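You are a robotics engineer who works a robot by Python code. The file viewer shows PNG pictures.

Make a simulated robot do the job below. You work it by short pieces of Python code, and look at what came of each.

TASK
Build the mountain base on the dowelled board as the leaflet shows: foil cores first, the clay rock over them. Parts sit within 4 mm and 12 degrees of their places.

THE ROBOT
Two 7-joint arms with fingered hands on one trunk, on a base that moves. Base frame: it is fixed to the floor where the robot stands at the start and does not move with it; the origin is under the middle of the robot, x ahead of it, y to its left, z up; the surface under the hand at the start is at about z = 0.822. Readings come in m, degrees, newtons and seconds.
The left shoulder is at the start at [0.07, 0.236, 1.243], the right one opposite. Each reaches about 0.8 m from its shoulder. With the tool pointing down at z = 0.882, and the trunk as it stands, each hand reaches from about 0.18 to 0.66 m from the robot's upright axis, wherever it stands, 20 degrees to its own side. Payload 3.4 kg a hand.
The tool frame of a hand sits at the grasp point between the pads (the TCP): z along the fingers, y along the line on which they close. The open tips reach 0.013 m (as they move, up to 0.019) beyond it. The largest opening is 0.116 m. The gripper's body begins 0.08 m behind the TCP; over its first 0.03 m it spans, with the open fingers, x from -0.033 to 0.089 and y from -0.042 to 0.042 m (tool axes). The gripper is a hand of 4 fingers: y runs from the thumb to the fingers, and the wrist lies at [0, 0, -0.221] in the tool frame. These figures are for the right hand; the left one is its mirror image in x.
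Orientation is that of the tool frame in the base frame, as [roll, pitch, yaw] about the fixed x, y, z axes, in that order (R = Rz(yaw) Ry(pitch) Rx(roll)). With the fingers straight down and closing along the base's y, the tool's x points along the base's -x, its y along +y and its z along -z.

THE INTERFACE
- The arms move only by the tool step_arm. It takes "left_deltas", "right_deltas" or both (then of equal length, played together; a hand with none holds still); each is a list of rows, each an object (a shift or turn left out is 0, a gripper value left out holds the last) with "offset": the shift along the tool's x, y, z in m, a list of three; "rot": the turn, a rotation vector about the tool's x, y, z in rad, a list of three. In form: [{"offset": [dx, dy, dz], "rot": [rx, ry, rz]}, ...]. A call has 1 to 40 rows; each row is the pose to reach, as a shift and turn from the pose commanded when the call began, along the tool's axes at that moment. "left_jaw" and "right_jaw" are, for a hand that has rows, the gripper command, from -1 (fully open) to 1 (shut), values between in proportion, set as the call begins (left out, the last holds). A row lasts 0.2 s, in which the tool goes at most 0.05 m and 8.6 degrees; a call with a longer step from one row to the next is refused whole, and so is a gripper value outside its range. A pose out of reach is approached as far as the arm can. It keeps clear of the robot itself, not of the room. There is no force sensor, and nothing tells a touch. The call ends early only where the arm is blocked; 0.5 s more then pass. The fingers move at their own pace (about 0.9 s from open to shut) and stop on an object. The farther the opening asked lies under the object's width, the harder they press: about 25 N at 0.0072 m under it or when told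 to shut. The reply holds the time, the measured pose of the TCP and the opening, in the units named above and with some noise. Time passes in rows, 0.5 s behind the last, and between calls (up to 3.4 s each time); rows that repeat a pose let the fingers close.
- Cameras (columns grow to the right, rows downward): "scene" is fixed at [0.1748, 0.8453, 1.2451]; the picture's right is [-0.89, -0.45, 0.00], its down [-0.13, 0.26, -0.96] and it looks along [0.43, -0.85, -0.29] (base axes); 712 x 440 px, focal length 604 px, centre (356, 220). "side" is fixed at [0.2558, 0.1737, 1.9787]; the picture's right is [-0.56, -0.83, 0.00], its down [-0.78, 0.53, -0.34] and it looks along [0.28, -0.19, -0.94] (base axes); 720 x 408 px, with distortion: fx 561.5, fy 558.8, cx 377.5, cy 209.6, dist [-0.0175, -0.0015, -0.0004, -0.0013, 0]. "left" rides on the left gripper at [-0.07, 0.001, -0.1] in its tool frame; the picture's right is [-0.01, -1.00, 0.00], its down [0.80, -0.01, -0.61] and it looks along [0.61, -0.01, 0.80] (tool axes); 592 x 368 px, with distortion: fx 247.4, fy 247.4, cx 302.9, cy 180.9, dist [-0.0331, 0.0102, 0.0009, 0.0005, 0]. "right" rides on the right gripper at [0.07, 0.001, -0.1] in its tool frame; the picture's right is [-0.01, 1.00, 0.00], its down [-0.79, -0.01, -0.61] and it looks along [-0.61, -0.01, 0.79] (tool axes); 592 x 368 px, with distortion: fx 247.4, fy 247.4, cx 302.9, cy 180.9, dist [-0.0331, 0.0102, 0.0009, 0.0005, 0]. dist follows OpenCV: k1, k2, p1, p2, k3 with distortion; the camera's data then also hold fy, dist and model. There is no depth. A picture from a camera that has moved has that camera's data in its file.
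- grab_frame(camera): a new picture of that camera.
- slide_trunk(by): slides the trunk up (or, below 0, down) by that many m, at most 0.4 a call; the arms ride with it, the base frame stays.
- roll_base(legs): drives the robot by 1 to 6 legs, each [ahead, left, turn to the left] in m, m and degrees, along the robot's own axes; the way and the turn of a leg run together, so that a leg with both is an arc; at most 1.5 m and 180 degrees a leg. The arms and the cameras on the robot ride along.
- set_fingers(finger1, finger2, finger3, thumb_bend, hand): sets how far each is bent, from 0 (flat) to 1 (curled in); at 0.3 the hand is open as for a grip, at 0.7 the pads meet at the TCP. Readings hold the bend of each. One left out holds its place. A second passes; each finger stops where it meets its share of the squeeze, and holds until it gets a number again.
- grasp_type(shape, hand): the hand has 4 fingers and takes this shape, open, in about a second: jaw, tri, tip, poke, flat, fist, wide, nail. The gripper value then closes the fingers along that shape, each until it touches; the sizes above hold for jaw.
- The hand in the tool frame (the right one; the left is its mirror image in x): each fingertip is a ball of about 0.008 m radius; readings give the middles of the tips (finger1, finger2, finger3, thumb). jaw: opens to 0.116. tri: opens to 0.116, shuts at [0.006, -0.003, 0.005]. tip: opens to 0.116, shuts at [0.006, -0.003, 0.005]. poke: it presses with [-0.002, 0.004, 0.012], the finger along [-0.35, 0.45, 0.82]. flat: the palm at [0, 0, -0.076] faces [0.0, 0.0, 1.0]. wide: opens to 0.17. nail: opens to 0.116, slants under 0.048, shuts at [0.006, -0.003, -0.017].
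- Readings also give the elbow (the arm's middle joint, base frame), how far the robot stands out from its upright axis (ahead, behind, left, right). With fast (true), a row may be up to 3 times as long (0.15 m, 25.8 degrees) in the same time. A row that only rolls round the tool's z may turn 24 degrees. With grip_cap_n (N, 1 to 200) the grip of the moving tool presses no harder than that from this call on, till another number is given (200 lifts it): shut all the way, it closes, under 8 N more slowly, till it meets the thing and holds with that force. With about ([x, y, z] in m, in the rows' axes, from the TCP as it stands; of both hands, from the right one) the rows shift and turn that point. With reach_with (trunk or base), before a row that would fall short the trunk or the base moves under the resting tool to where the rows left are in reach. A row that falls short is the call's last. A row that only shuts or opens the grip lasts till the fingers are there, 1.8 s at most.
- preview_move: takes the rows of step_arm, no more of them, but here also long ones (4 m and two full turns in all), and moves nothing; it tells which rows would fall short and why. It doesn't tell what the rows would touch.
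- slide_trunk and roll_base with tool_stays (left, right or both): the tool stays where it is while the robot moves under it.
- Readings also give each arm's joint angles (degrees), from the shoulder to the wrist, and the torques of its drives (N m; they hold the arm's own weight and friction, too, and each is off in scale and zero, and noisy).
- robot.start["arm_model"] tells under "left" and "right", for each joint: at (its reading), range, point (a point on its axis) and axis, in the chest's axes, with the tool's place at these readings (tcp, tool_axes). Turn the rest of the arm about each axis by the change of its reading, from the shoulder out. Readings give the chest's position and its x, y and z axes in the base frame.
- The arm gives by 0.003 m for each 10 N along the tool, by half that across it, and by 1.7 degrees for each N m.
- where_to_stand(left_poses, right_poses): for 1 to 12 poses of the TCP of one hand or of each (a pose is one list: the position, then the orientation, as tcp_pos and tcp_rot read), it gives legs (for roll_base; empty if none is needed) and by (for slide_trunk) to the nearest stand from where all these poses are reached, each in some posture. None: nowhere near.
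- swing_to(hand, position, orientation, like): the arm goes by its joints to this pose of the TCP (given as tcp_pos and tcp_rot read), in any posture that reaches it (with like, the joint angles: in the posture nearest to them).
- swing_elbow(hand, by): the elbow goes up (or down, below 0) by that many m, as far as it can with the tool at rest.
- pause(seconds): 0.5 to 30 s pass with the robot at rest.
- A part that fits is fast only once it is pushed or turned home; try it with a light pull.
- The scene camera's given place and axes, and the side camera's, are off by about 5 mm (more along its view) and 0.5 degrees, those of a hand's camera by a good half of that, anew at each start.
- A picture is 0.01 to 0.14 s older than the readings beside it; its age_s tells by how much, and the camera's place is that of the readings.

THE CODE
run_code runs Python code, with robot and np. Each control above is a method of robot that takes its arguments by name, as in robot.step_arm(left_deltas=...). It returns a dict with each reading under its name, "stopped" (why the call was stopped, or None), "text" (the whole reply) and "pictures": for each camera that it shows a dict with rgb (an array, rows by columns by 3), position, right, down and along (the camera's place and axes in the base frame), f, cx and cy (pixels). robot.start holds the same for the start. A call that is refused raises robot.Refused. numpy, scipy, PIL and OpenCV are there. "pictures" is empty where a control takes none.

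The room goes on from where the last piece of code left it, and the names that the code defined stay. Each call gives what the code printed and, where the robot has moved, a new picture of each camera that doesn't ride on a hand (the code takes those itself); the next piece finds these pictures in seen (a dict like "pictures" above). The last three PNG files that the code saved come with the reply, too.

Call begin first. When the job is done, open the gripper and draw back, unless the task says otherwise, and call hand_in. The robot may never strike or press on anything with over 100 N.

Request:
begin()

```text
The code runs in /workdir/runs/start0.
time: 0.0
left_tcp_pos: [0.5131, 0.2762, 1.1259]
left_tcp_rot: [179.9, -0.1, 180.0]
left_width: 0.1158
left_shape: jaw
left_bend: [0.3, 0.3, 0.3, 0.3]
left_fingertips: [[-0.019, 0.0656, 0.0046], [0.0185, 0.0662, 0.0051], [0.0185, -0.0654, 0.0052], [-0.0189, -0.0661, 0.0055]]
left_joint angles: [85.6, 49.4, -65.1, 88.6, -93.7, 111.3, -52.1]
left_joint torques: [10.81, 0.29, 7.08, 0.48, -0.01, 0.0, -0.22]
left_elbow: [0.2672, 0.4299, 1.2421]
right_tcp_pos: [0.4488, -0.1561, 1.1101]
right_tcp_rot: [180.0, -0.1, 180.0]
right_width: 0.1157
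right_shape: jaw
right_bend: [0.3, 0.3, 0.3, 0.3]
right_fingertips: [[0.0188, 0.0652, 0.0045], [-0.0185, 0.0661, 0.0059], [-0.0198, -0.0663, 0.0049], [0.0186, -0.0654, 0.0047]]
right_joint angles: [76.5, 39.0, -57.9, 106.1, -94.3, 115.2, 153.1]
right_joint torques: [13.38, 0.95, 7.97, 0.84, -0.1, 0.11, -0.06]
right_elbow: [0.2953, -0.3888, 1.2054]
trunk travel left (down, up): [-0.75, 0.19]
robot x, y, heading: [-0.002, -0.0013, -0.4]
stands out: [0.609, 0.263, 0.501, 0.463]
chest position: [0.004, 0.0008, 1.2431]
chest axes: [[1.0, 0.0, -0.0031], [0.0, 1.0, -0.0004], [0.0031, 0.0004, 1.0]]
at 0 s; pictures: scene, side
```

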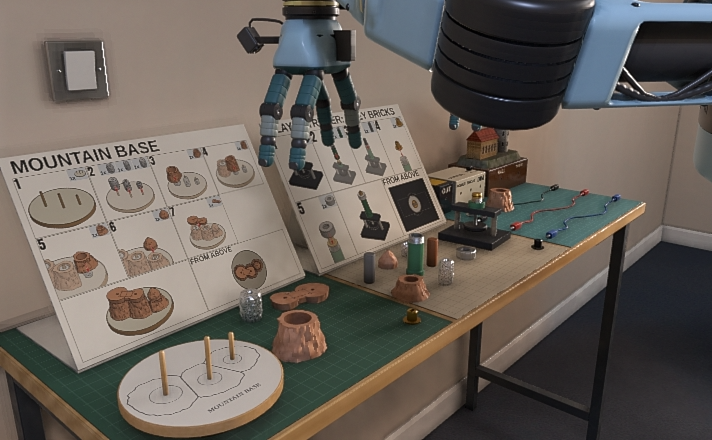

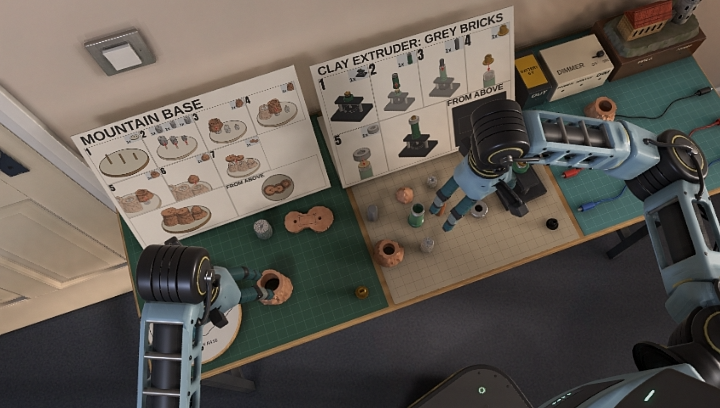

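```python
from PIL import Image
import cv2, time
print(robot.start.keys())
def save(p, name, scale=1, crop=None):
    a = p['rgb'] if isinstance(p, dict) else p
    if crop: a = a[crop[1]:crop[3], crop[0]:crop[2]]
    im = Image.fromarray(np.ascontiguousarray(a))
    if scale!=1: im = im.resize((int(im.width*scale), int(im.height*scale)), Image.LANCZOS)
    im.save(name)
r = robot.grab_frame(camera='left')
print(r.keys()); print({k:v for k,v in r['pictures']['left'].items() if k!='rgb'})
save(r['pictures']['left'],'l.png',2)
r = robot.grab_frame(camera='right')
save(r['pictures']['right'],'r.png',2)
save(robot.start['pictures']['scene'],'s.png',4,(0,110,330,380))
print(robot.start['arm_model'])
```

```text
dict_keys(['stopped', 'text', 'time', 'left_tcp_pos', 'left_tcp_rot', 'left_width', 'left_shape', 'left_bend', 'left_fingertips', 'left_joint angles', 'left_joint torques', 'left_elbow', 'right_tcp_pos', 'right_tcp_rot', 'right_width', 'right_shape', 'right_bend', 'right_fingertips', 'right_joint angles', 'right_joint torques', 'right_elbow', 'trunk travel left (down, up)', 'robot x, y, heading', 'stands out', 'chest position', 'chest axes', 'pictures', 'arm_model'])
dict_keys(['stopped', 'text', 'taken', 'pictures'])
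{'position': array([0.5835, 0.2776, 1.2248]), 'right': array([ 9.3e-03, -1.0e+00, -5.0e-04]), 'down': array([-0.7941, -0.0077,  0.6077]), 'along': array([-0.6077, -0.0052, -0.7941]), 'f': 247.4, 'cx': 302.9, 'cy': 180.9, 'fy': 247.4, 'dist': array([-0.0331,  0.0102,  0.0009,  0.0005,  0.    ]), 'model': 'radial', 'age_s': 0.036}
{'left': {'at': [85.62, 49.39, -65.13, 88.56, -93.7, 111.34, -52.15], 'range': [[-66.0, 170.0], [-23.0, 147.0], [-147.0, 147.0], [2.0, 144.0], [-164.0, 164.0], [-115.0, 115.0], [-172.0, 172.0]], 'point': [[0.0662, 0.1688, 0.0004], [0.0662, 0.2357, 0.0004], [0.1195, 0.2979, -0.0035], [0.2643, 0.4263, -0.002], [0.3537, 0.393, 0.032], [0.5051, 0.2751, 0.1078], [0.5054, 0.2751, 0.0528]], 'axis': [[0.0, -1.0, -0.0004], [0.0734, -0.0004, 0.9973], [-0.6492, -0.7591, 0.0475], [0.2518, -0.2734, -0.9284], [-0.7339, 0.5714, -0.3673], [0.6134, 0.7898, 0.0032], [-0.0049, -0.0003, 1.0]], 'slides': [False, False, False, False, False, False, False], 'tcp': [0.5062, 0.2752, -0.1136], 'tool_axes': [[-1.0, -0.0003, -0.0049], [-0.0003, 1.0, 0.0003], [0.0049, 0.0003, -1.0]]}, 'right': {'at': [76.54, 39.0, -57.95, 106.05, -94.27, 115.2, 153.13], 'range': [[-66.0, 170.0], [-23.0, 147.0], [-147.0, 147.0], [2.0, 144.0], [-164.0, 164.0], [-115.0, 115.0], [-172.0, 172.0]], 'point': [[0.0662, -0.1696, 0.0002], [0.0662, -0.2365, 0.0002], [0.1283, -0.2882, -0.0145], [0.2914, -0.3897, -0.0374], [0.3569, -0.3235, 0.0024], [0.4409, -0.157, 0.0908], [0.4411, -0.1569, 0.0358]], 'axis': [[0.0, -1.0, -0.0004], [-0.2299, 0.0003, -0.9732], [0.7564, -0.6292, -0.1789], [-0.1302, -0.4128, 0.9015], [0.4069, 0.8069, 0.4282], [-0.8919, 0.4521, -0.0044], [0.0052, 0.0004, -1.0]], 'slides': [False, False, False, False, False, False, False], 'tcp': [0.442, -0.1569, -0.1307], 'tool_axes': [[-1.0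, 0.0001, -0.0052], [0.0001, 1.0, 0.0004], [0.0052, 0.0004, -1.0]]}}
at 0 s; pictures: l.png, r.png, s.png
```

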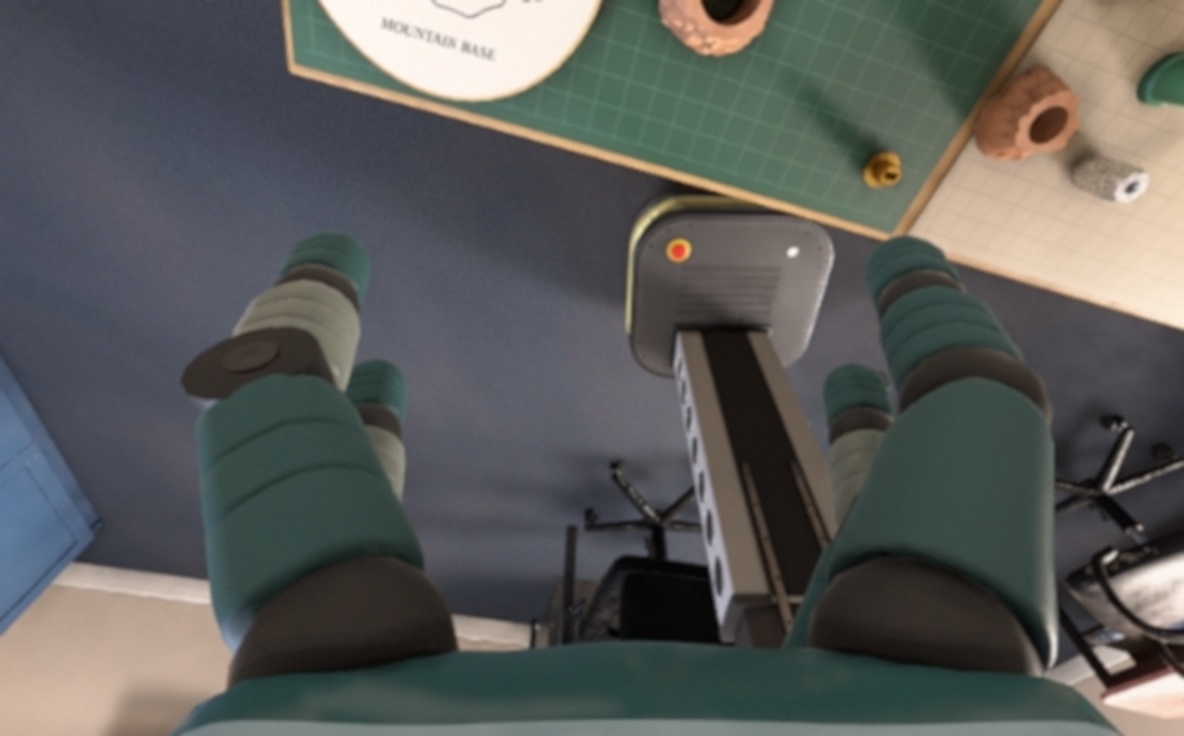

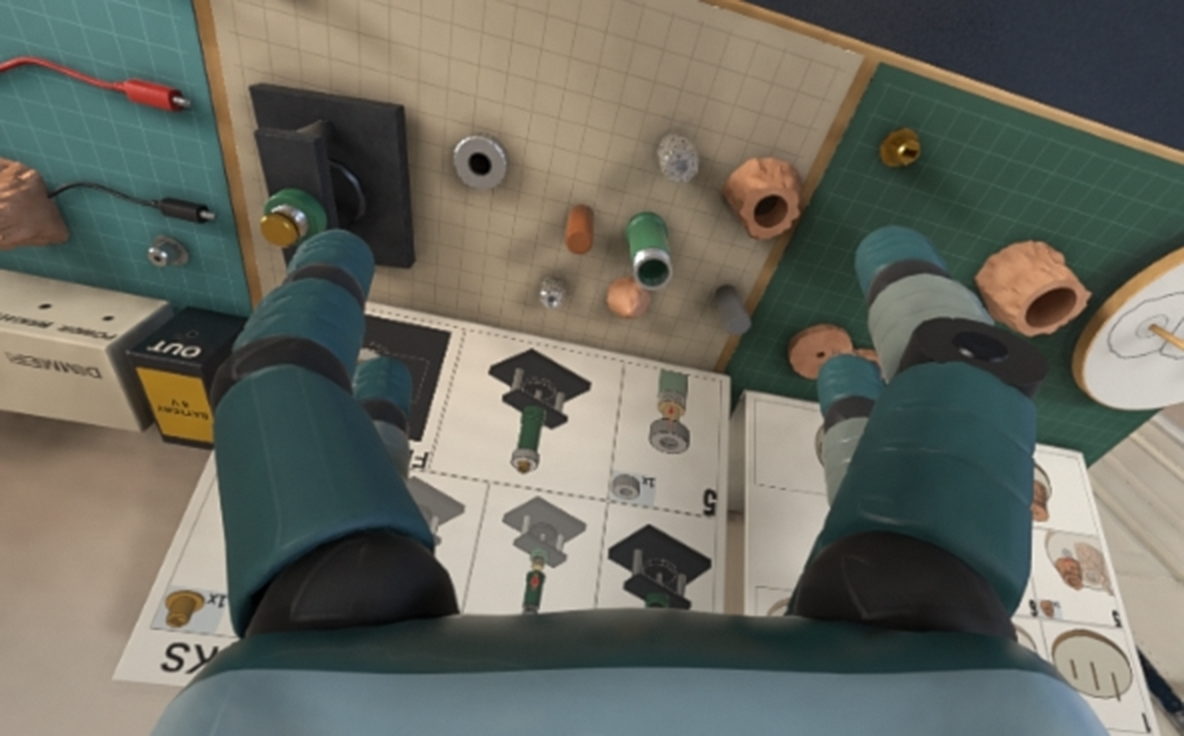

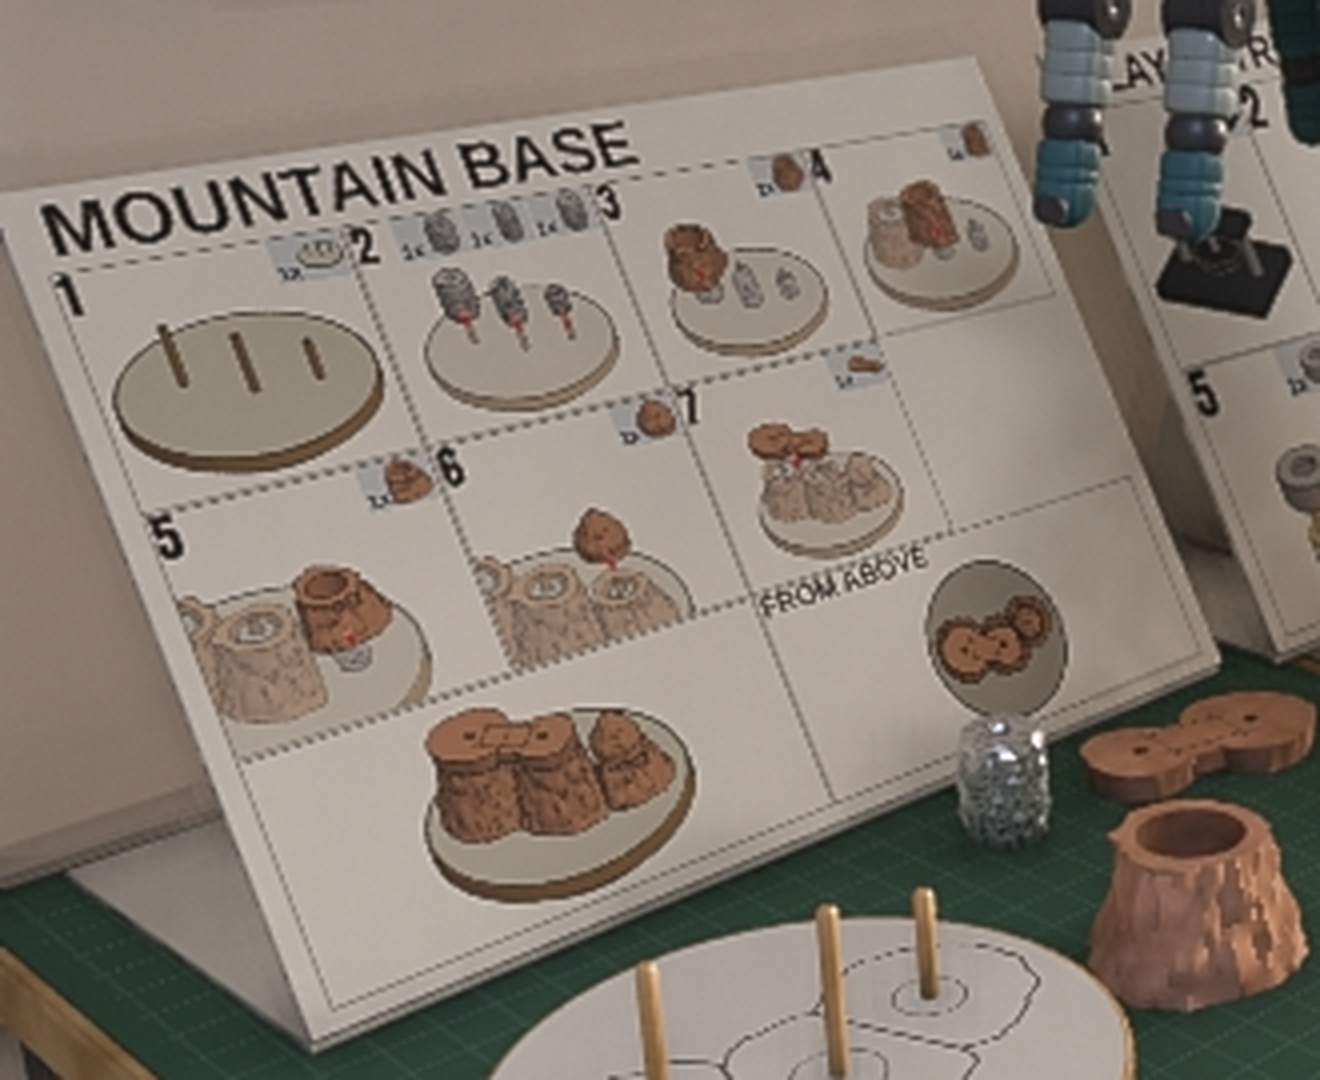

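```python
from scipy.spatial.transform import Rotation as Rot
from scipy.optimize import least_squares
np.set_printoptions(precision=4, suppress=True, linewidth=160)
def KD(p):
    K=np.array([[p['f'],0,p['cx']],[0,p.get('fy',p['f']),p['cy']],[0,0,1.]])
    D=np.array(p.get('dist',[0,0,0,0,0]),float)
    return K,D
def camR(p):
    M=np.array([p['right'],p['down'],p['along']],float).T
    u,s,vt=np.linalg.svd(M); return u@vt
def ray(p,uv):
    K,D=KD(p)
    uv=np.array(uv,float).reshape(-1,1,2)
    n=cv2.undistortPointsIter(uv,K,D,None,None,(cv2.TERM_CRITERIA_COUNT|cv2.TERM_CRITERIA_EPS,50,1e-9)).reshape(-1,2)
    d=np.c_[n,np.ones(len(n))]@camR(p).T
    return d/np.linalg.norm(d,axis=1,keepdims=True)
def onz(p,uv,z):
    d=ray(p,uv); o=np.array(p['position'])
    out=o+d*((z-o[2])/d[:,2])[:,None]
    return out[0] if len(out)==1 else out
def proj(p,X):
    K,D=KD(p)
    X=np.array(X,float).reshape(-1,3)
    c=(X-np.array(p['position']))@camR(p)
    x=c[:,0]/c[:,2]; y=c[:,1]/c[:,2]; r2=x*x+y*y
    k=1+D[0]*r2+D[1]*r2*r2+D[4]*r2**3
    xd=x*k+2*D[2]*x*y+D[3]*(r2+2*x*x); yd=y*k+D[2]*(r2+2*y*y)+2*D[3]*x*y
    out=np.c_[K[0,0]*xd+K[0,2],K[1,1]*yd+K[1,2]]
    return out[0] if len(out)==1 else out
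def tri(obs):
    A=np.zeros((3,3));b=np.zeros(3)
    for p,uv in obs:
        d=ray(p,uv)[0];M=np.eye(3)-np.outer(d,d);A+=M;b+=M@np.array(p['position'])
    X=np.linalg.solve(A,b)
    return X,[np.round(proj(p,X)-np.array(uv),1) for p,uv in obs]
S0=robot.start['pictures']['scene'];D0=robot.start['pictures']['side']
print({k:v for k,v in S0.items() if k!='rgb'})
for n,uv in dict(coreL=(264,230),rockA=(275,287),plat=(308,220),rockS=(389,254),coreM=(427,246),peak=(405,195),coreS=(432,182),rockB=(601,110),brass=(362,293),leafL=(140,250),leafR=(330,186),tabL=(140,402-20)).items():
    print(n,onz(D0,uv,0.835))
for n,uv in dict(d1=(165,392),d2=(210,376),d3=(232,358),leafBL=(79,372),leafBR=(305,277)).items():
    print(n,onz(S0,uv,0.835))
print(tri([(S0,(243,124)),(D0,(295,66))]))
print(tri([(S0,(305,277)),(D0,(330,186))]))
save(D0,'d.png',3,(60,40,460,330))
save(S0,'s.png',3,(100,170,560,440))
save(D0,'d2.png',4,(420,40,720,260))
```

```text
{'position': array([0.1748, 0.8453, 1.2451]), 'right': array([-0.8932, -0.4497,  0.    ]), 'down': array([-0.1309,  0.26  , -0.9567]), 'along': array([ 0.4303, -0.8545, -0.2911]), 'f': 604.4, 'cx': 356.0, 'cy': 220.0, 'age_s': 0.025}
coreL [0.6969 0.1665 0.835 ]
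rockA [0.5767 0.2107 0.835 ]
plat [0.6632 0.0768 0.835 ]
rockS [ 0.5024 -0.0239  0.835 ]
coreM [ 0.4714 -0.1004  0.835 ]
peak [ 0.5929 -0.1292  0.835 ]
coreS [ 0.5846 -0.1963  0.835 ]
rockB [ 0.5098 -0.6298  0.835 ]
brass [0.4651 0.0694 0.835 ]
leafL [0.8062 0.4062 0.835 ]
leafR [ 0.7034 -0.0052  0.835 ]
tabL [0.5624 0.5263 0.835 ]
d1 [0.6664 0.3806 0.835 ]
d2 [0.6415 0.3279 0.835 ]
d3 [0.6445 0.2796 0.835 ]
leafBL [0.797  0.3956 0.835 ]
leafBR [ 0.7053 -0.0065  0.835 ]
(array([ 0.8457, -0.0405,  1.0924]), [array([1.6, 0.6]), array([-1.5, -0.8])])
(array([ 0.7036, -0.0049,  0.8357]), [array([0.3, 0.1]), array([-0.2, -0.1])])
at 0 s; pictures: d.png, s.png, d2.png
```

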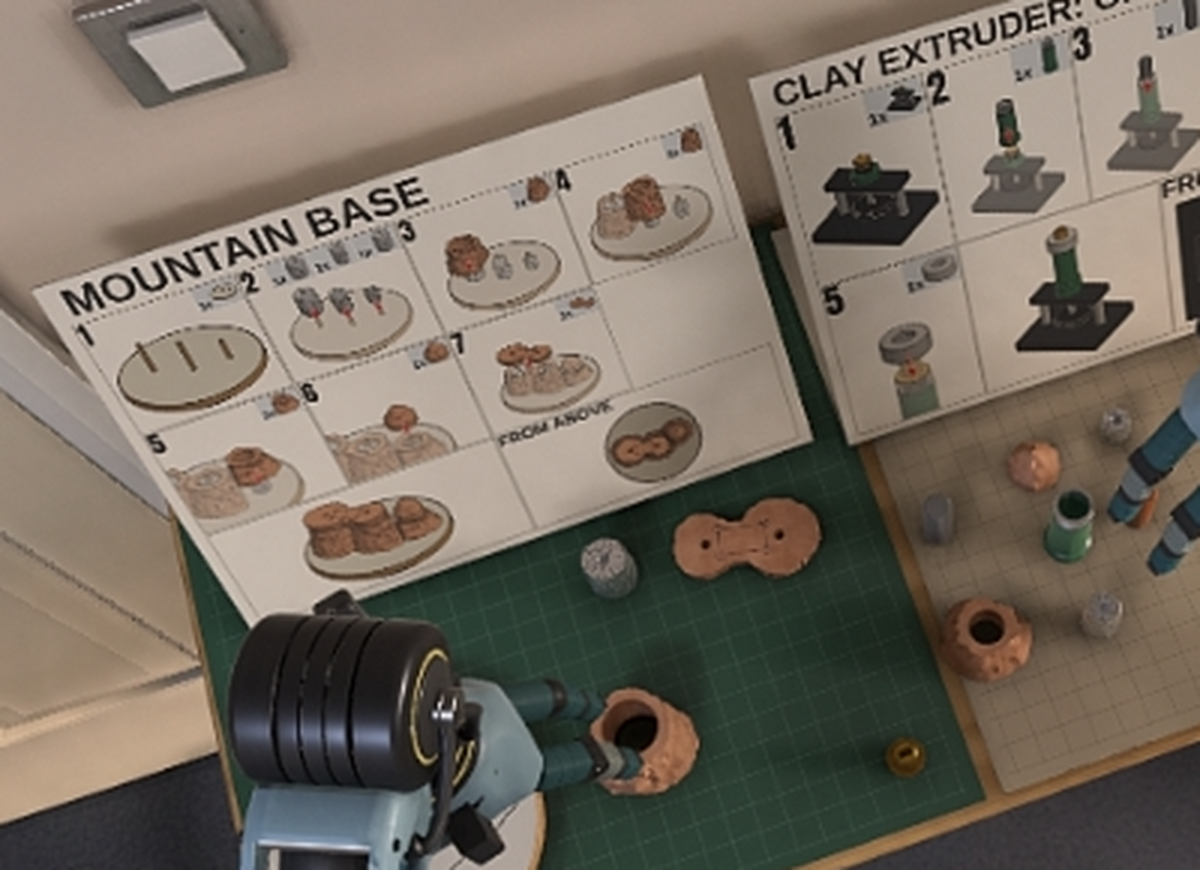

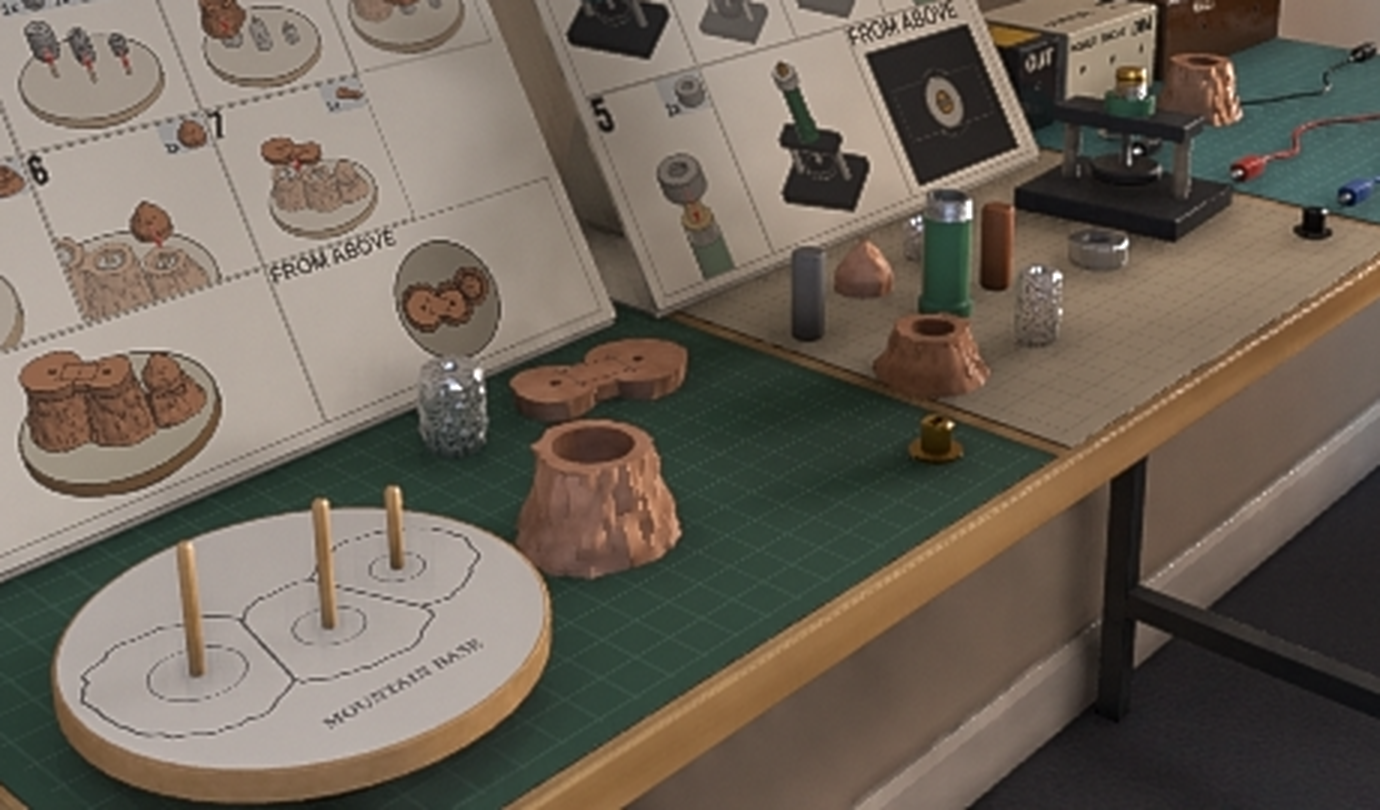

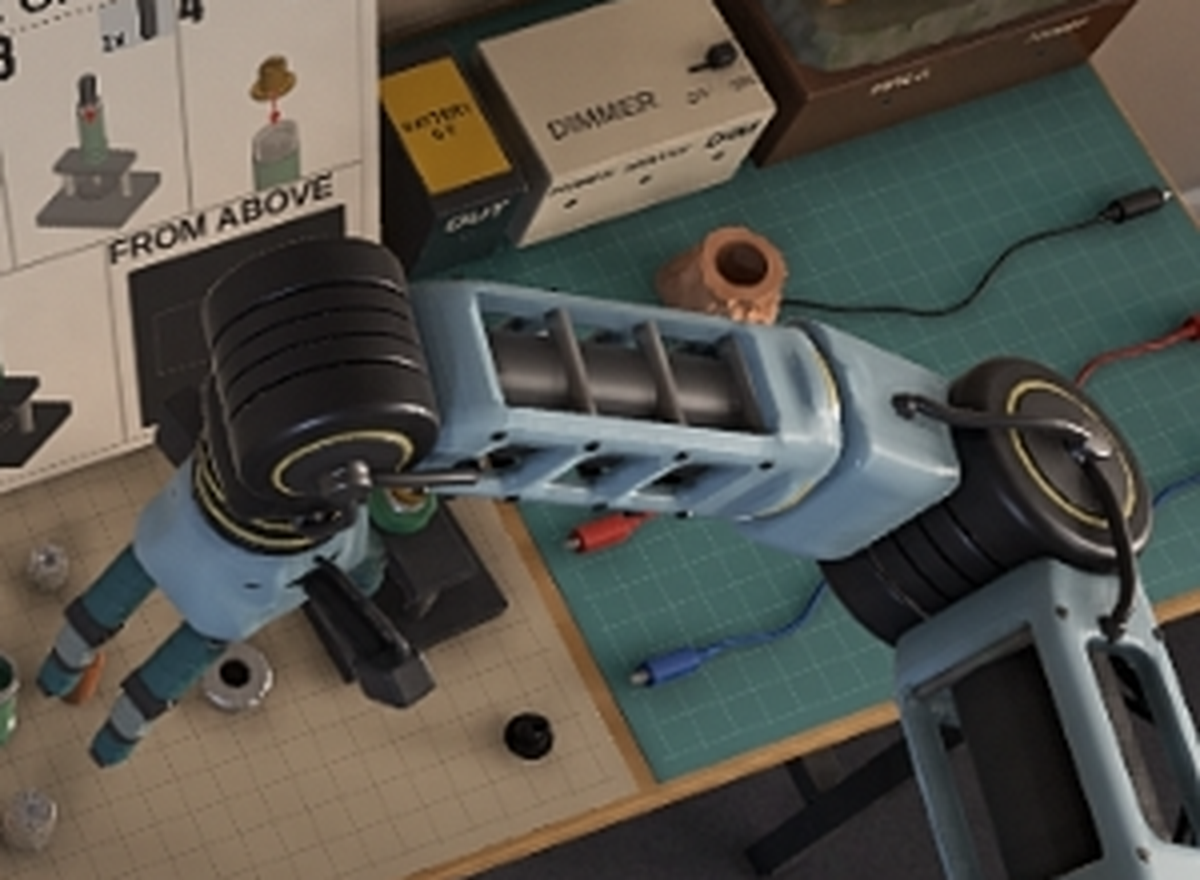

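```python
ST=dict(robot.start)
LOG=[]
def upd(r):
    global ST
    for k,v in r.items():
        if k not in('pictures',): ST[k]=v
    if r.get('stopped'): print('STOPPED:',r['stopped'])
    return r
def eul(e): return Rot.from_euler('xyz',e,degrees=True).as_matrix()
def toeul(R): return Rot.from_matrix(R).as_euler('xyz',degrees=True)
def pose(h): return np.array(ST[h+'_tcp_pos'],float), eul(ST[h+'_tcp_rot'])
def Rz(a): return Rot.from_euler('z',a,degrees=True).as_matrix()
def Ry(a): return Rot.from_euler('y',a,degrees=True).as_matrix()
def Rx(a): return Rot.from_euler('x',a,degrees=True).as_matrix()
def down(h,az,tilt=0):
    # hand camera looks toward azimuth az; tilt>0 leans the fingers toward az
    R=Rx(180) if h=='left' else Rz(180)@Rx(180)
    return Rz(az)@Ry(-tilt)@R
def mkrows(h,wps,v=0.03,w=6.0,hold=0,start=None):
    p0,R0=pose(h) if start is None else start
    rows=[];p,R=p0,R0
    for (p1,R1) in wps:
        p1=p if p1 is None else np.array(p1,float); R1=R if R1 is None else R1
        rv=Rot.from_matrix(R.T@R1).as_rotvec()
        n=int(max(1,np.ceil(np.linalg.norm(p1-p)/v-1e-6),np.ceil(np.degrees(np.linalg.norm(rv))/w-1e-6)))
        for i in range(1,n+1):
            s=i/n
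            pp=p+(p1-p)*s; RR=R@Rot.from_rotvec(rv*s).as_matrix()
            rows.append({'offset':(R0.T@(pp-p0)).tolist(),'rot':Rot.from_matrix(R0.T@RR).as_rotvec().tolist()})
        p,R=p1,R1
    rows+= [rows[-1]]*hold
    return rows
def go(h,p=None,R=None,v=0.03,w=6.0,hold=0,jaw=None,quiet=False,**kw):
    rows=mkrows(h,[(p,R)],v,w,hold)
    if len(rows)>40:
        p0,R0=pose(h); r=rows[len(rows)//2]
        pf=p0 if p is None else p; Rf=R0 if R is None else R
        go(h,p0+R0@np.array(r['offset']),R0@Rot.from_rotvec(r['rot']).as_matrix(),v,w,0,jaw,True,**kw)
        return go(h,pf,Rf,v,w,hold,None,quiet,**kw)
    a={h+'_deltas':rows}
    if jaw is not None: a[h+'_jaw']=jaw
    r=upd(robot.step_arm(**a,**kw))
    if not quiet: st(h)
    return r
def st(h):
    print(h,ST[h+'_tcp_pos'],ST[h+'_tcp_rot'],'w',ST[h+'_width'],'q',ST[h+'_joint angles'],'t',ST['time'])
def prev(h,p,R):
    rows=mkrows(h,[(p,R)],0.05,8)
    if len(rows)>40: rows=rows[::2]+[rows[-1]]
    r=robot.preview_move(**{h+'_deltas':rows}); print(r['text'])
PICS={}
def grab(c,name=None):
    p=robot.grab_frame(camera=c)['pictures'][c]
    if c in('left','right'): p['tcp']=pose(c)
    if name: PICS[name]=p
    return p
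r=go('left',[0.50,0.27,1.13],down('left',90),w=8)
r=go('left',[0.56,0.25,1.13],down('left',-13),w=8)
print(r['text']); print(r['pictures'].keys())
save(grab('left','l1'),'l.png',2)
```

```text
left [0.4983, 0.2698, 1.1305] [-179.8, 0.0, 90.2] w 0.1158 q [93.7, 52.6, -75.5, 92.6, -86.8, 107.3, -139.0] t 3.8
left [0.517, 0.2616, 1.1325] [-180.0, -0.1, 58.9] w 0.1158 q [93.6, 48.6, -75.3, 87.3, -88.7, 107.4, -172.0] t 5.0
time: 5.0
left_tcp_pos: [0.517, 0.2616, 1.1325]
left_tcp_rot: [-180.0, -0.1, 58.9]
left_width: 0.1158
left_shape: jaw
left_bend: [0.3, 0.3, 0.3, 0.3]
left_fingertips: [[-0.019, 0.0656, 0.0046], [0.0185, 0.0662, 0.0051], [0.0185, -0.0654, 0.0052], [-0.0189, -0.0661, 0.0055]]
left_joint angles: [93.6, 48.6, -75.3, 87.3, -88.7, 107.4, -172.0]
left_joint torques: [11.29, -0.24, 7.02, 0.4, -0.02, -0.04, -0.27]
left_elbow: [0.2712, 0.4233, 1.2599]
left hand out of reach, approached as far as the arm can: row 5 (row 5: joint 7 at its end (1 is at the shoulder); short by 0.005 m and 8.0 degrees)
right_tcp_pos: [0.4488, -0.1566, 1.1101]
right_tcp_rot: [180.0, -0.1, 180.0]
right_width: 0.1157
right_shape: jaw
right_bend: [0.3, 0.3, 0.3, 0.3]
right_fingertips: [[0.0188, 0.0652, 0.0045], [-0.0185, 0.0661, 0.0059], [-0.0198, -0.0663, 0.0049], [0.0186, -0.0654, 0.0047]]
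right_joint angles: [76.4, 38.9, -57.6, 106.0, -94.3, 115.5, 153.1]
right_joint torques: [13.18, 1.31, 7.98, 0.95, -0.09, 0.1, -0.06]
right_elbow: [0.2953, -0.3872, 1.2027]
left joints allow a turn about the tool's z of: [0.0, -340.0]
trunk travel left (down, up): [-0.75, 0.19]
robot x, y, heading: [-0.002, -0.0013, -0.4]
stands out: [0.596, 0.263, 0.494, 0.463]
chest position: [0.0032, -0.0006, 1.242]
chest axes: [[1.0, 0.0, -0.0032], [0.0, 1.0, -0.0002], [0.0032, 0.0002, 1.0]]
dict_keys([])
at 5 s; pictures: scene, side, l.png
```

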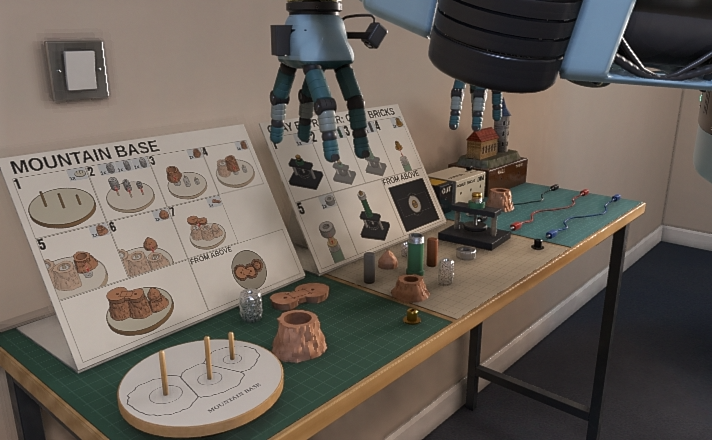

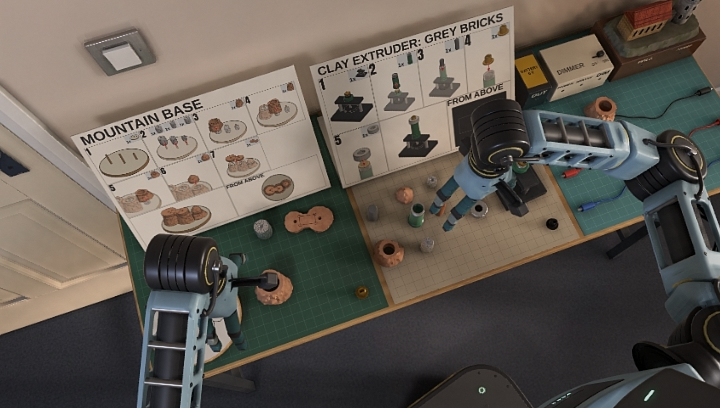

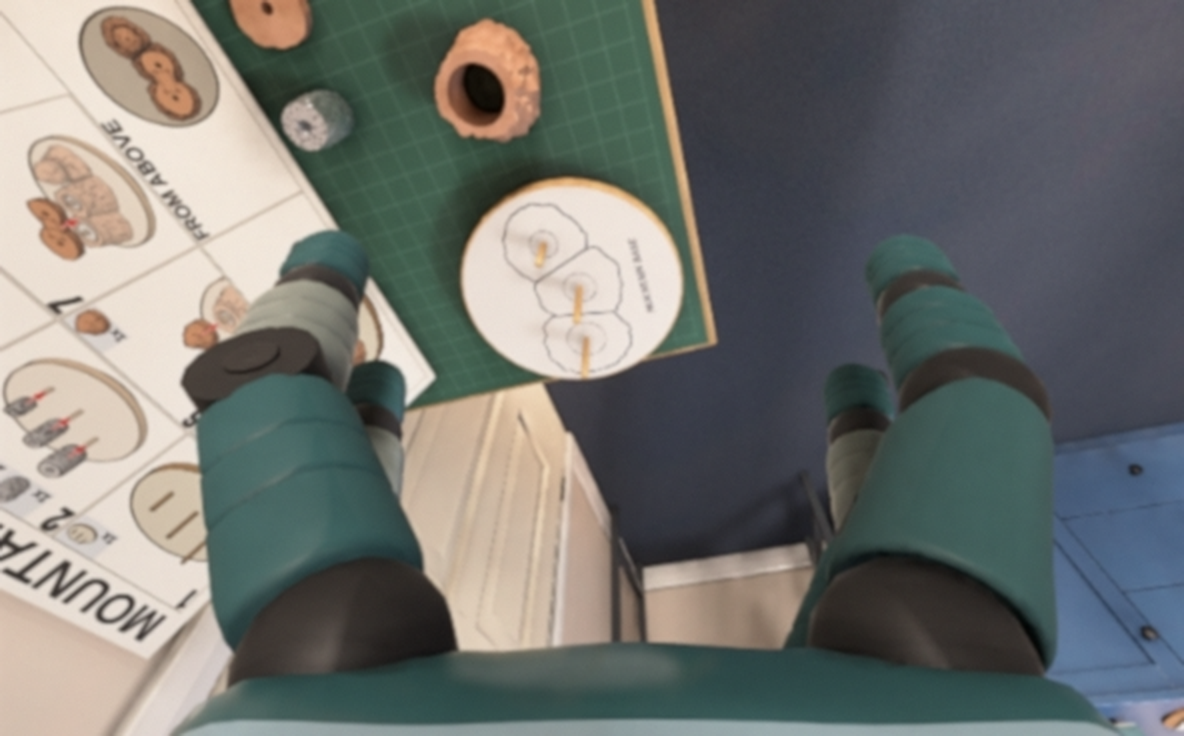

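```python
r=go('left',[0.50,0.27,1.13],down('left',180),w=8)
r=go('left',[0.52,0.25,1.13],down('left',270),w=8)
r=go('left',[0.58,0.23,1.13],down('left',-13,20),w=8)
save(grab('left','l2')['rgb'][::-1,::-1],'l.png',2)
```

```text
left [0.5014, 0.2715, 1.1288] [-179.9, 0.0, -179.9] w 0.1158 q [93.0, 52.7, -75.2, 92.4, -87.5, 106.8, -49.7] t 8.7
left [0.5192, 0.2508, 1.1291] [-179.9, 0.1, -90.0] w 0.1158 q [93.8, 47.1, -76.6, 87.2, -88.3, 106.2, 40.5] t 11.8
left [0.5798, 0.2286, 1.1303] [179.7, -19.8, -13.3] w 0.1158 q [91.7, 49.3, -75.7, 91.9, -97.9, 87.9, 118.6] t 14.5
at 14 s; pictures: scene, side, l.png
```

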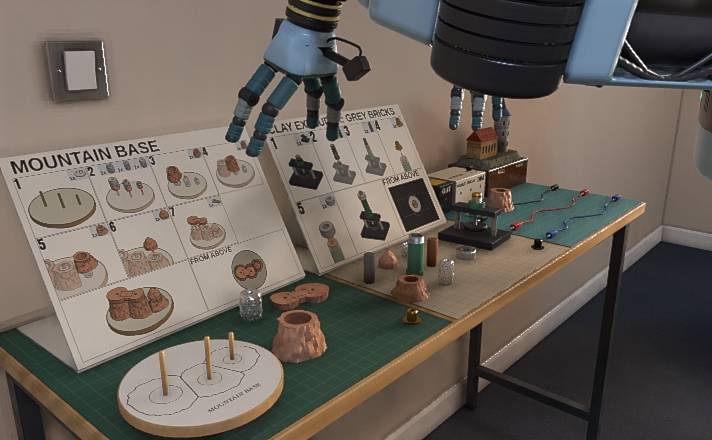

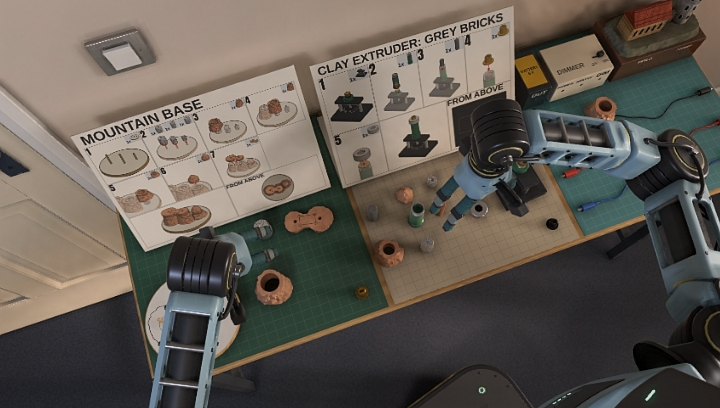

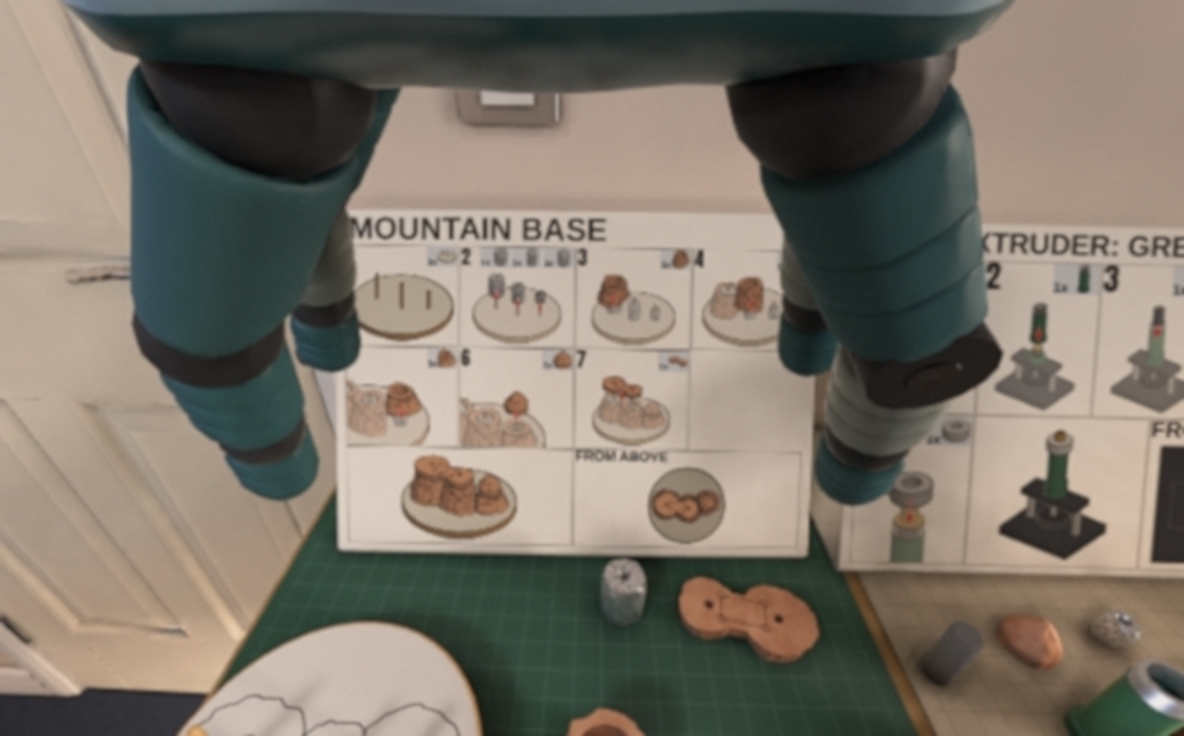

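```python
D1=seen['side'];S1=seen['scene']
for uv in [(152,378),(200,377),(391,311),(585,240),(720,190)]:
    print(uv,onz(D1,uv,0.822))
for uv in [(470,375),(495,378),(410,408),(530,408)]:
    print('base',uv,onz(D1,uv,0.25))
LB=np.array([0.797,0.396,0.835]);LR=np.array([0.7036,-0.005,0.8357]);LT=np.array([0.8457,-0.0405,1.0924])
lu=(LR-LB);lw=np.linalg.norm(lu);lu/=lw;lv=LT-LR;lv-=lu*(lv@lu);lh=np.linalg.norm(lv);lv/=lh;ln=np.cross(lu,lv)
print(lu,lv,ln,lw,lh,np.degrees(np.arctan2(-ln[1],-ln[0])))
R=down('left',-13,50)
for a,b in [(0.1,0.2),(0.3,0.2)]:
    c=LB+lu*a+lv*b
    p=c+ln*0.07
    print(p); prev('left',p,R)
```

```text
(152, 378) [0.5594 0.5071 0.822 ]
(200, 377) [0.5077 0.4273 0.822 ]
(391, 311) [0.4026 0.0398 0.822 ]
(585, 240) [ 0.2922 -0.3931  0.822 ]
(720, 190) [ 0.2085 -0.7231  0.822 ]
base (470, 375) [ 0.1862 -0.1111  0.25  ]
base (495, 378) [ 0.1374 -0.167   0.25  ]
base (410, 408) [0.211  0.0895 0.25  ]
base (530, 408) [ 0.0129 -0.1989  0.25  ]
[-0.2268 -0.9739  0.0017] [ 0.483  -0.111   0.8686] [-0.8458  0.1979  0.4955] 0.41173419823959245 0.2955331500880412 -13.167009921847983
[0.8117 0.2903 1.0436]
left hand would fall short: row 6 (row 6: the arm is stretched; short by 0.008 m and 1.0 degrees; no clear posture reaches the last pose from here; it does with the base 0.1 m ahead and 0.0 to the left; with reach_with the robot looks for a place from which the rows are in reach)
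left fingertips at the last pose, as now bent (base frame): [[0.789, 0.229, 1.027], [0.813, 0.224, 1.056], [0.842, 0.353, 1.057], [0.818, 0.358, 1.027]]
[0.7663 0.0955 1.0439]
every row is in reach
left fingertips at the last pose, as now bent (base frame): [[0.745, 0.034, 1.027], [0.768, 0.029, 1.056], [0.797, 0.158, 1.057], [0.774, 0.163, 1.027]]
at 14 s; pictures: scene, side
```

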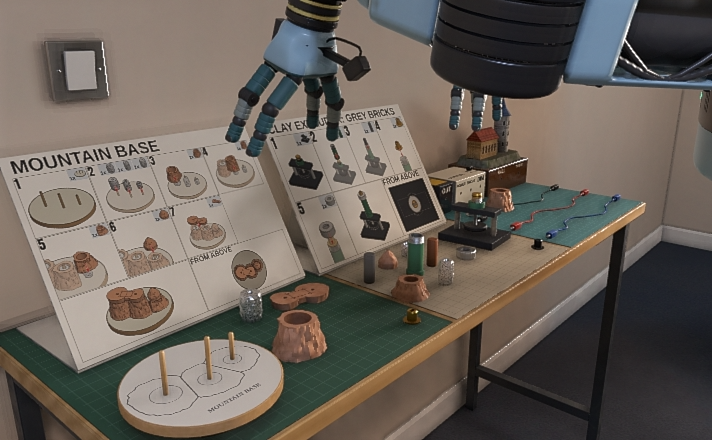

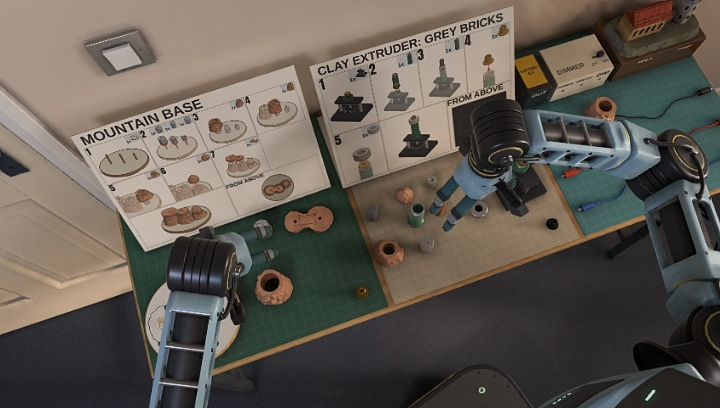

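```python
AZ=-14.6
def T2B(u,w,z): return Rz(AZ)@np.array([u,w,z],float)
def B2T(p): return Rz(-AZ)@np.array(p,float)
go('left',[0.52,0.23,1.15],down('left',-13,20))
r=upd(robot.roll_base(legs=[[0,0,-14.2],[0.07,0.25,0]]))
print(r['text'])
```

```text
left [0.5193, 0.2309, 1.1509] [-179.6, -20.5, -12.6] w 0.1158 q [92.8, 57.7, -72.9, 107.7, -95.5, 91.7, 126.5] t 15.5
time: 18.7
left_tcp_pos: [0.6885, 0.3203, 1.1496]
left_tcp_rot: [-179.8, -20.2, -26.8]
left_width: 0.1158
left_shape: jaw
left_bend: [0.3, 0.3, 0.3, 0.3]
left_fingertips: [[-0.019, 0.0656, 0.0046], [0.0185, 0.0662, 0.0051], [0.0185, -0.0654, 0.0052], [-0.0189, -0.0661, 0.0055]]
left_joint angles: [92.8, 57.6, -72.9, 107.5, -95.3, 91.9, 126.4]
left_joint torques: [9.28, 0.14, 7.36, -0.36, -0.16, -0.2, -0.21]
left_elbow: [0.4706, 0.6055, 1.2627]
right_tcp_pos: [0.526, -0.0369, 1.1111]
right_tcp_rot: [-179.8, -0.1, 165.8]
right_width: 0.1157
right_shape: jaw
right_bend: [0.3, 0.3, 0.3, 0.3]
right_fingertips: [[0.0188, 0.0652, 0.0045], [-0.0185, 0.0661, 0.0059], [-0.0198, -0.0663, 0.0049], [0.0186, -0.0654, 0.0047]]
right_joint angles: [76.4, 39.1, -58.1, 106.0, -94.3, 115.0, 153.0]
right_joint torques: [13.51, 1.64, 8.16, 1.05, -0.09, 0.15, -0.04]
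right_elbow: [0.3181, -0.2273, 1.2068]
trunk travel left (down, up): [-0.752, 0.188]
robot x, y, heading: [0.1274, 0.2255, -14.0]
stands out: [0.565, 0.263, 0.525, 0.462]
chest position: [0.1319, 0.2249, 1.2439]
chest axes: [[0.9698, -0.2438, -0.0032], [0.2438, 0.9698, -0.0014], [0.0034, 0.0006, 1.0]]
at 19 s; pictures: scene, side
```

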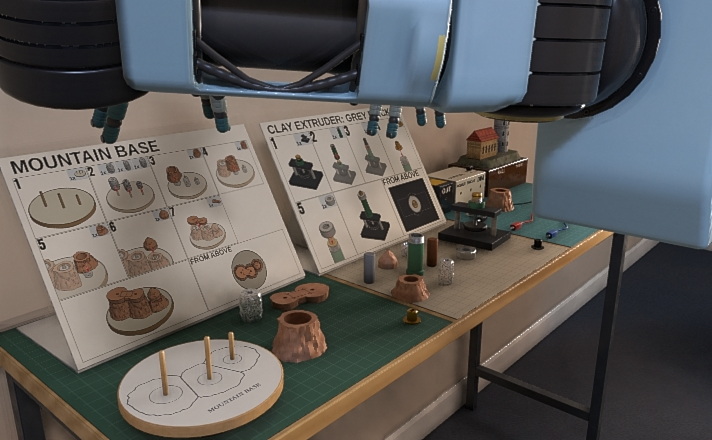

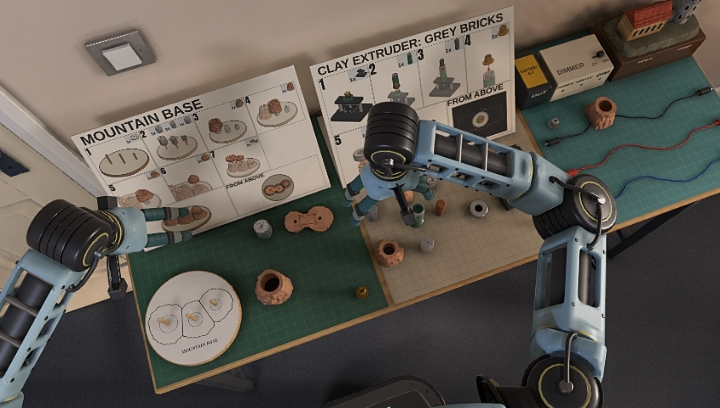

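```python
def rectify(p,O,eu,ev,W,H,res):
    us,vs=np.meshgrid((np.arange(int(W/res))+.5)*res,H-(np.arange(int(H/res))+.5)*res)
    X=O+us[...,None]*eu+vs[...,None]*ev
    uv=proj(p,X.reshape(-1,3)).reshape(us.shape+(2,)).astype(np.float32)
    return cv2.remap(p['rgb'],uv[...,0],uv[...,1],cv2.INTER_CUBIC)
R=down('left',-13.2,35)
pl=[]
for i,(a,b) in enumerate([(0.10,0.21),(0.30,0.21)]):
    c=LB+lu*a+lv*b
    go('left',c+ln*0.065,R,hold=1)
    p=grab('left',f'leaf{i}'); save(p['rgb'][::-1,::-1],f'l{i}.png',2.5)
```

```text
left [0.8201, 0.2873, 1.051] [-179.8, -34.9, -13.5] w 0.1158 q [81.0, 45.1, -79.6, 87.8, -121.4, 68.6, 136.6] t 20.6
left [0.7772, 0.0928, 1.0494] [179.7, -35.2, -13.3] w 0.1158 q [83.1, 13.2, -82.1, 71.2, -128.8, 75.3, 151.0] t 23.3
at 23 s; pictures: scene, side, l0.png, l1.png
```

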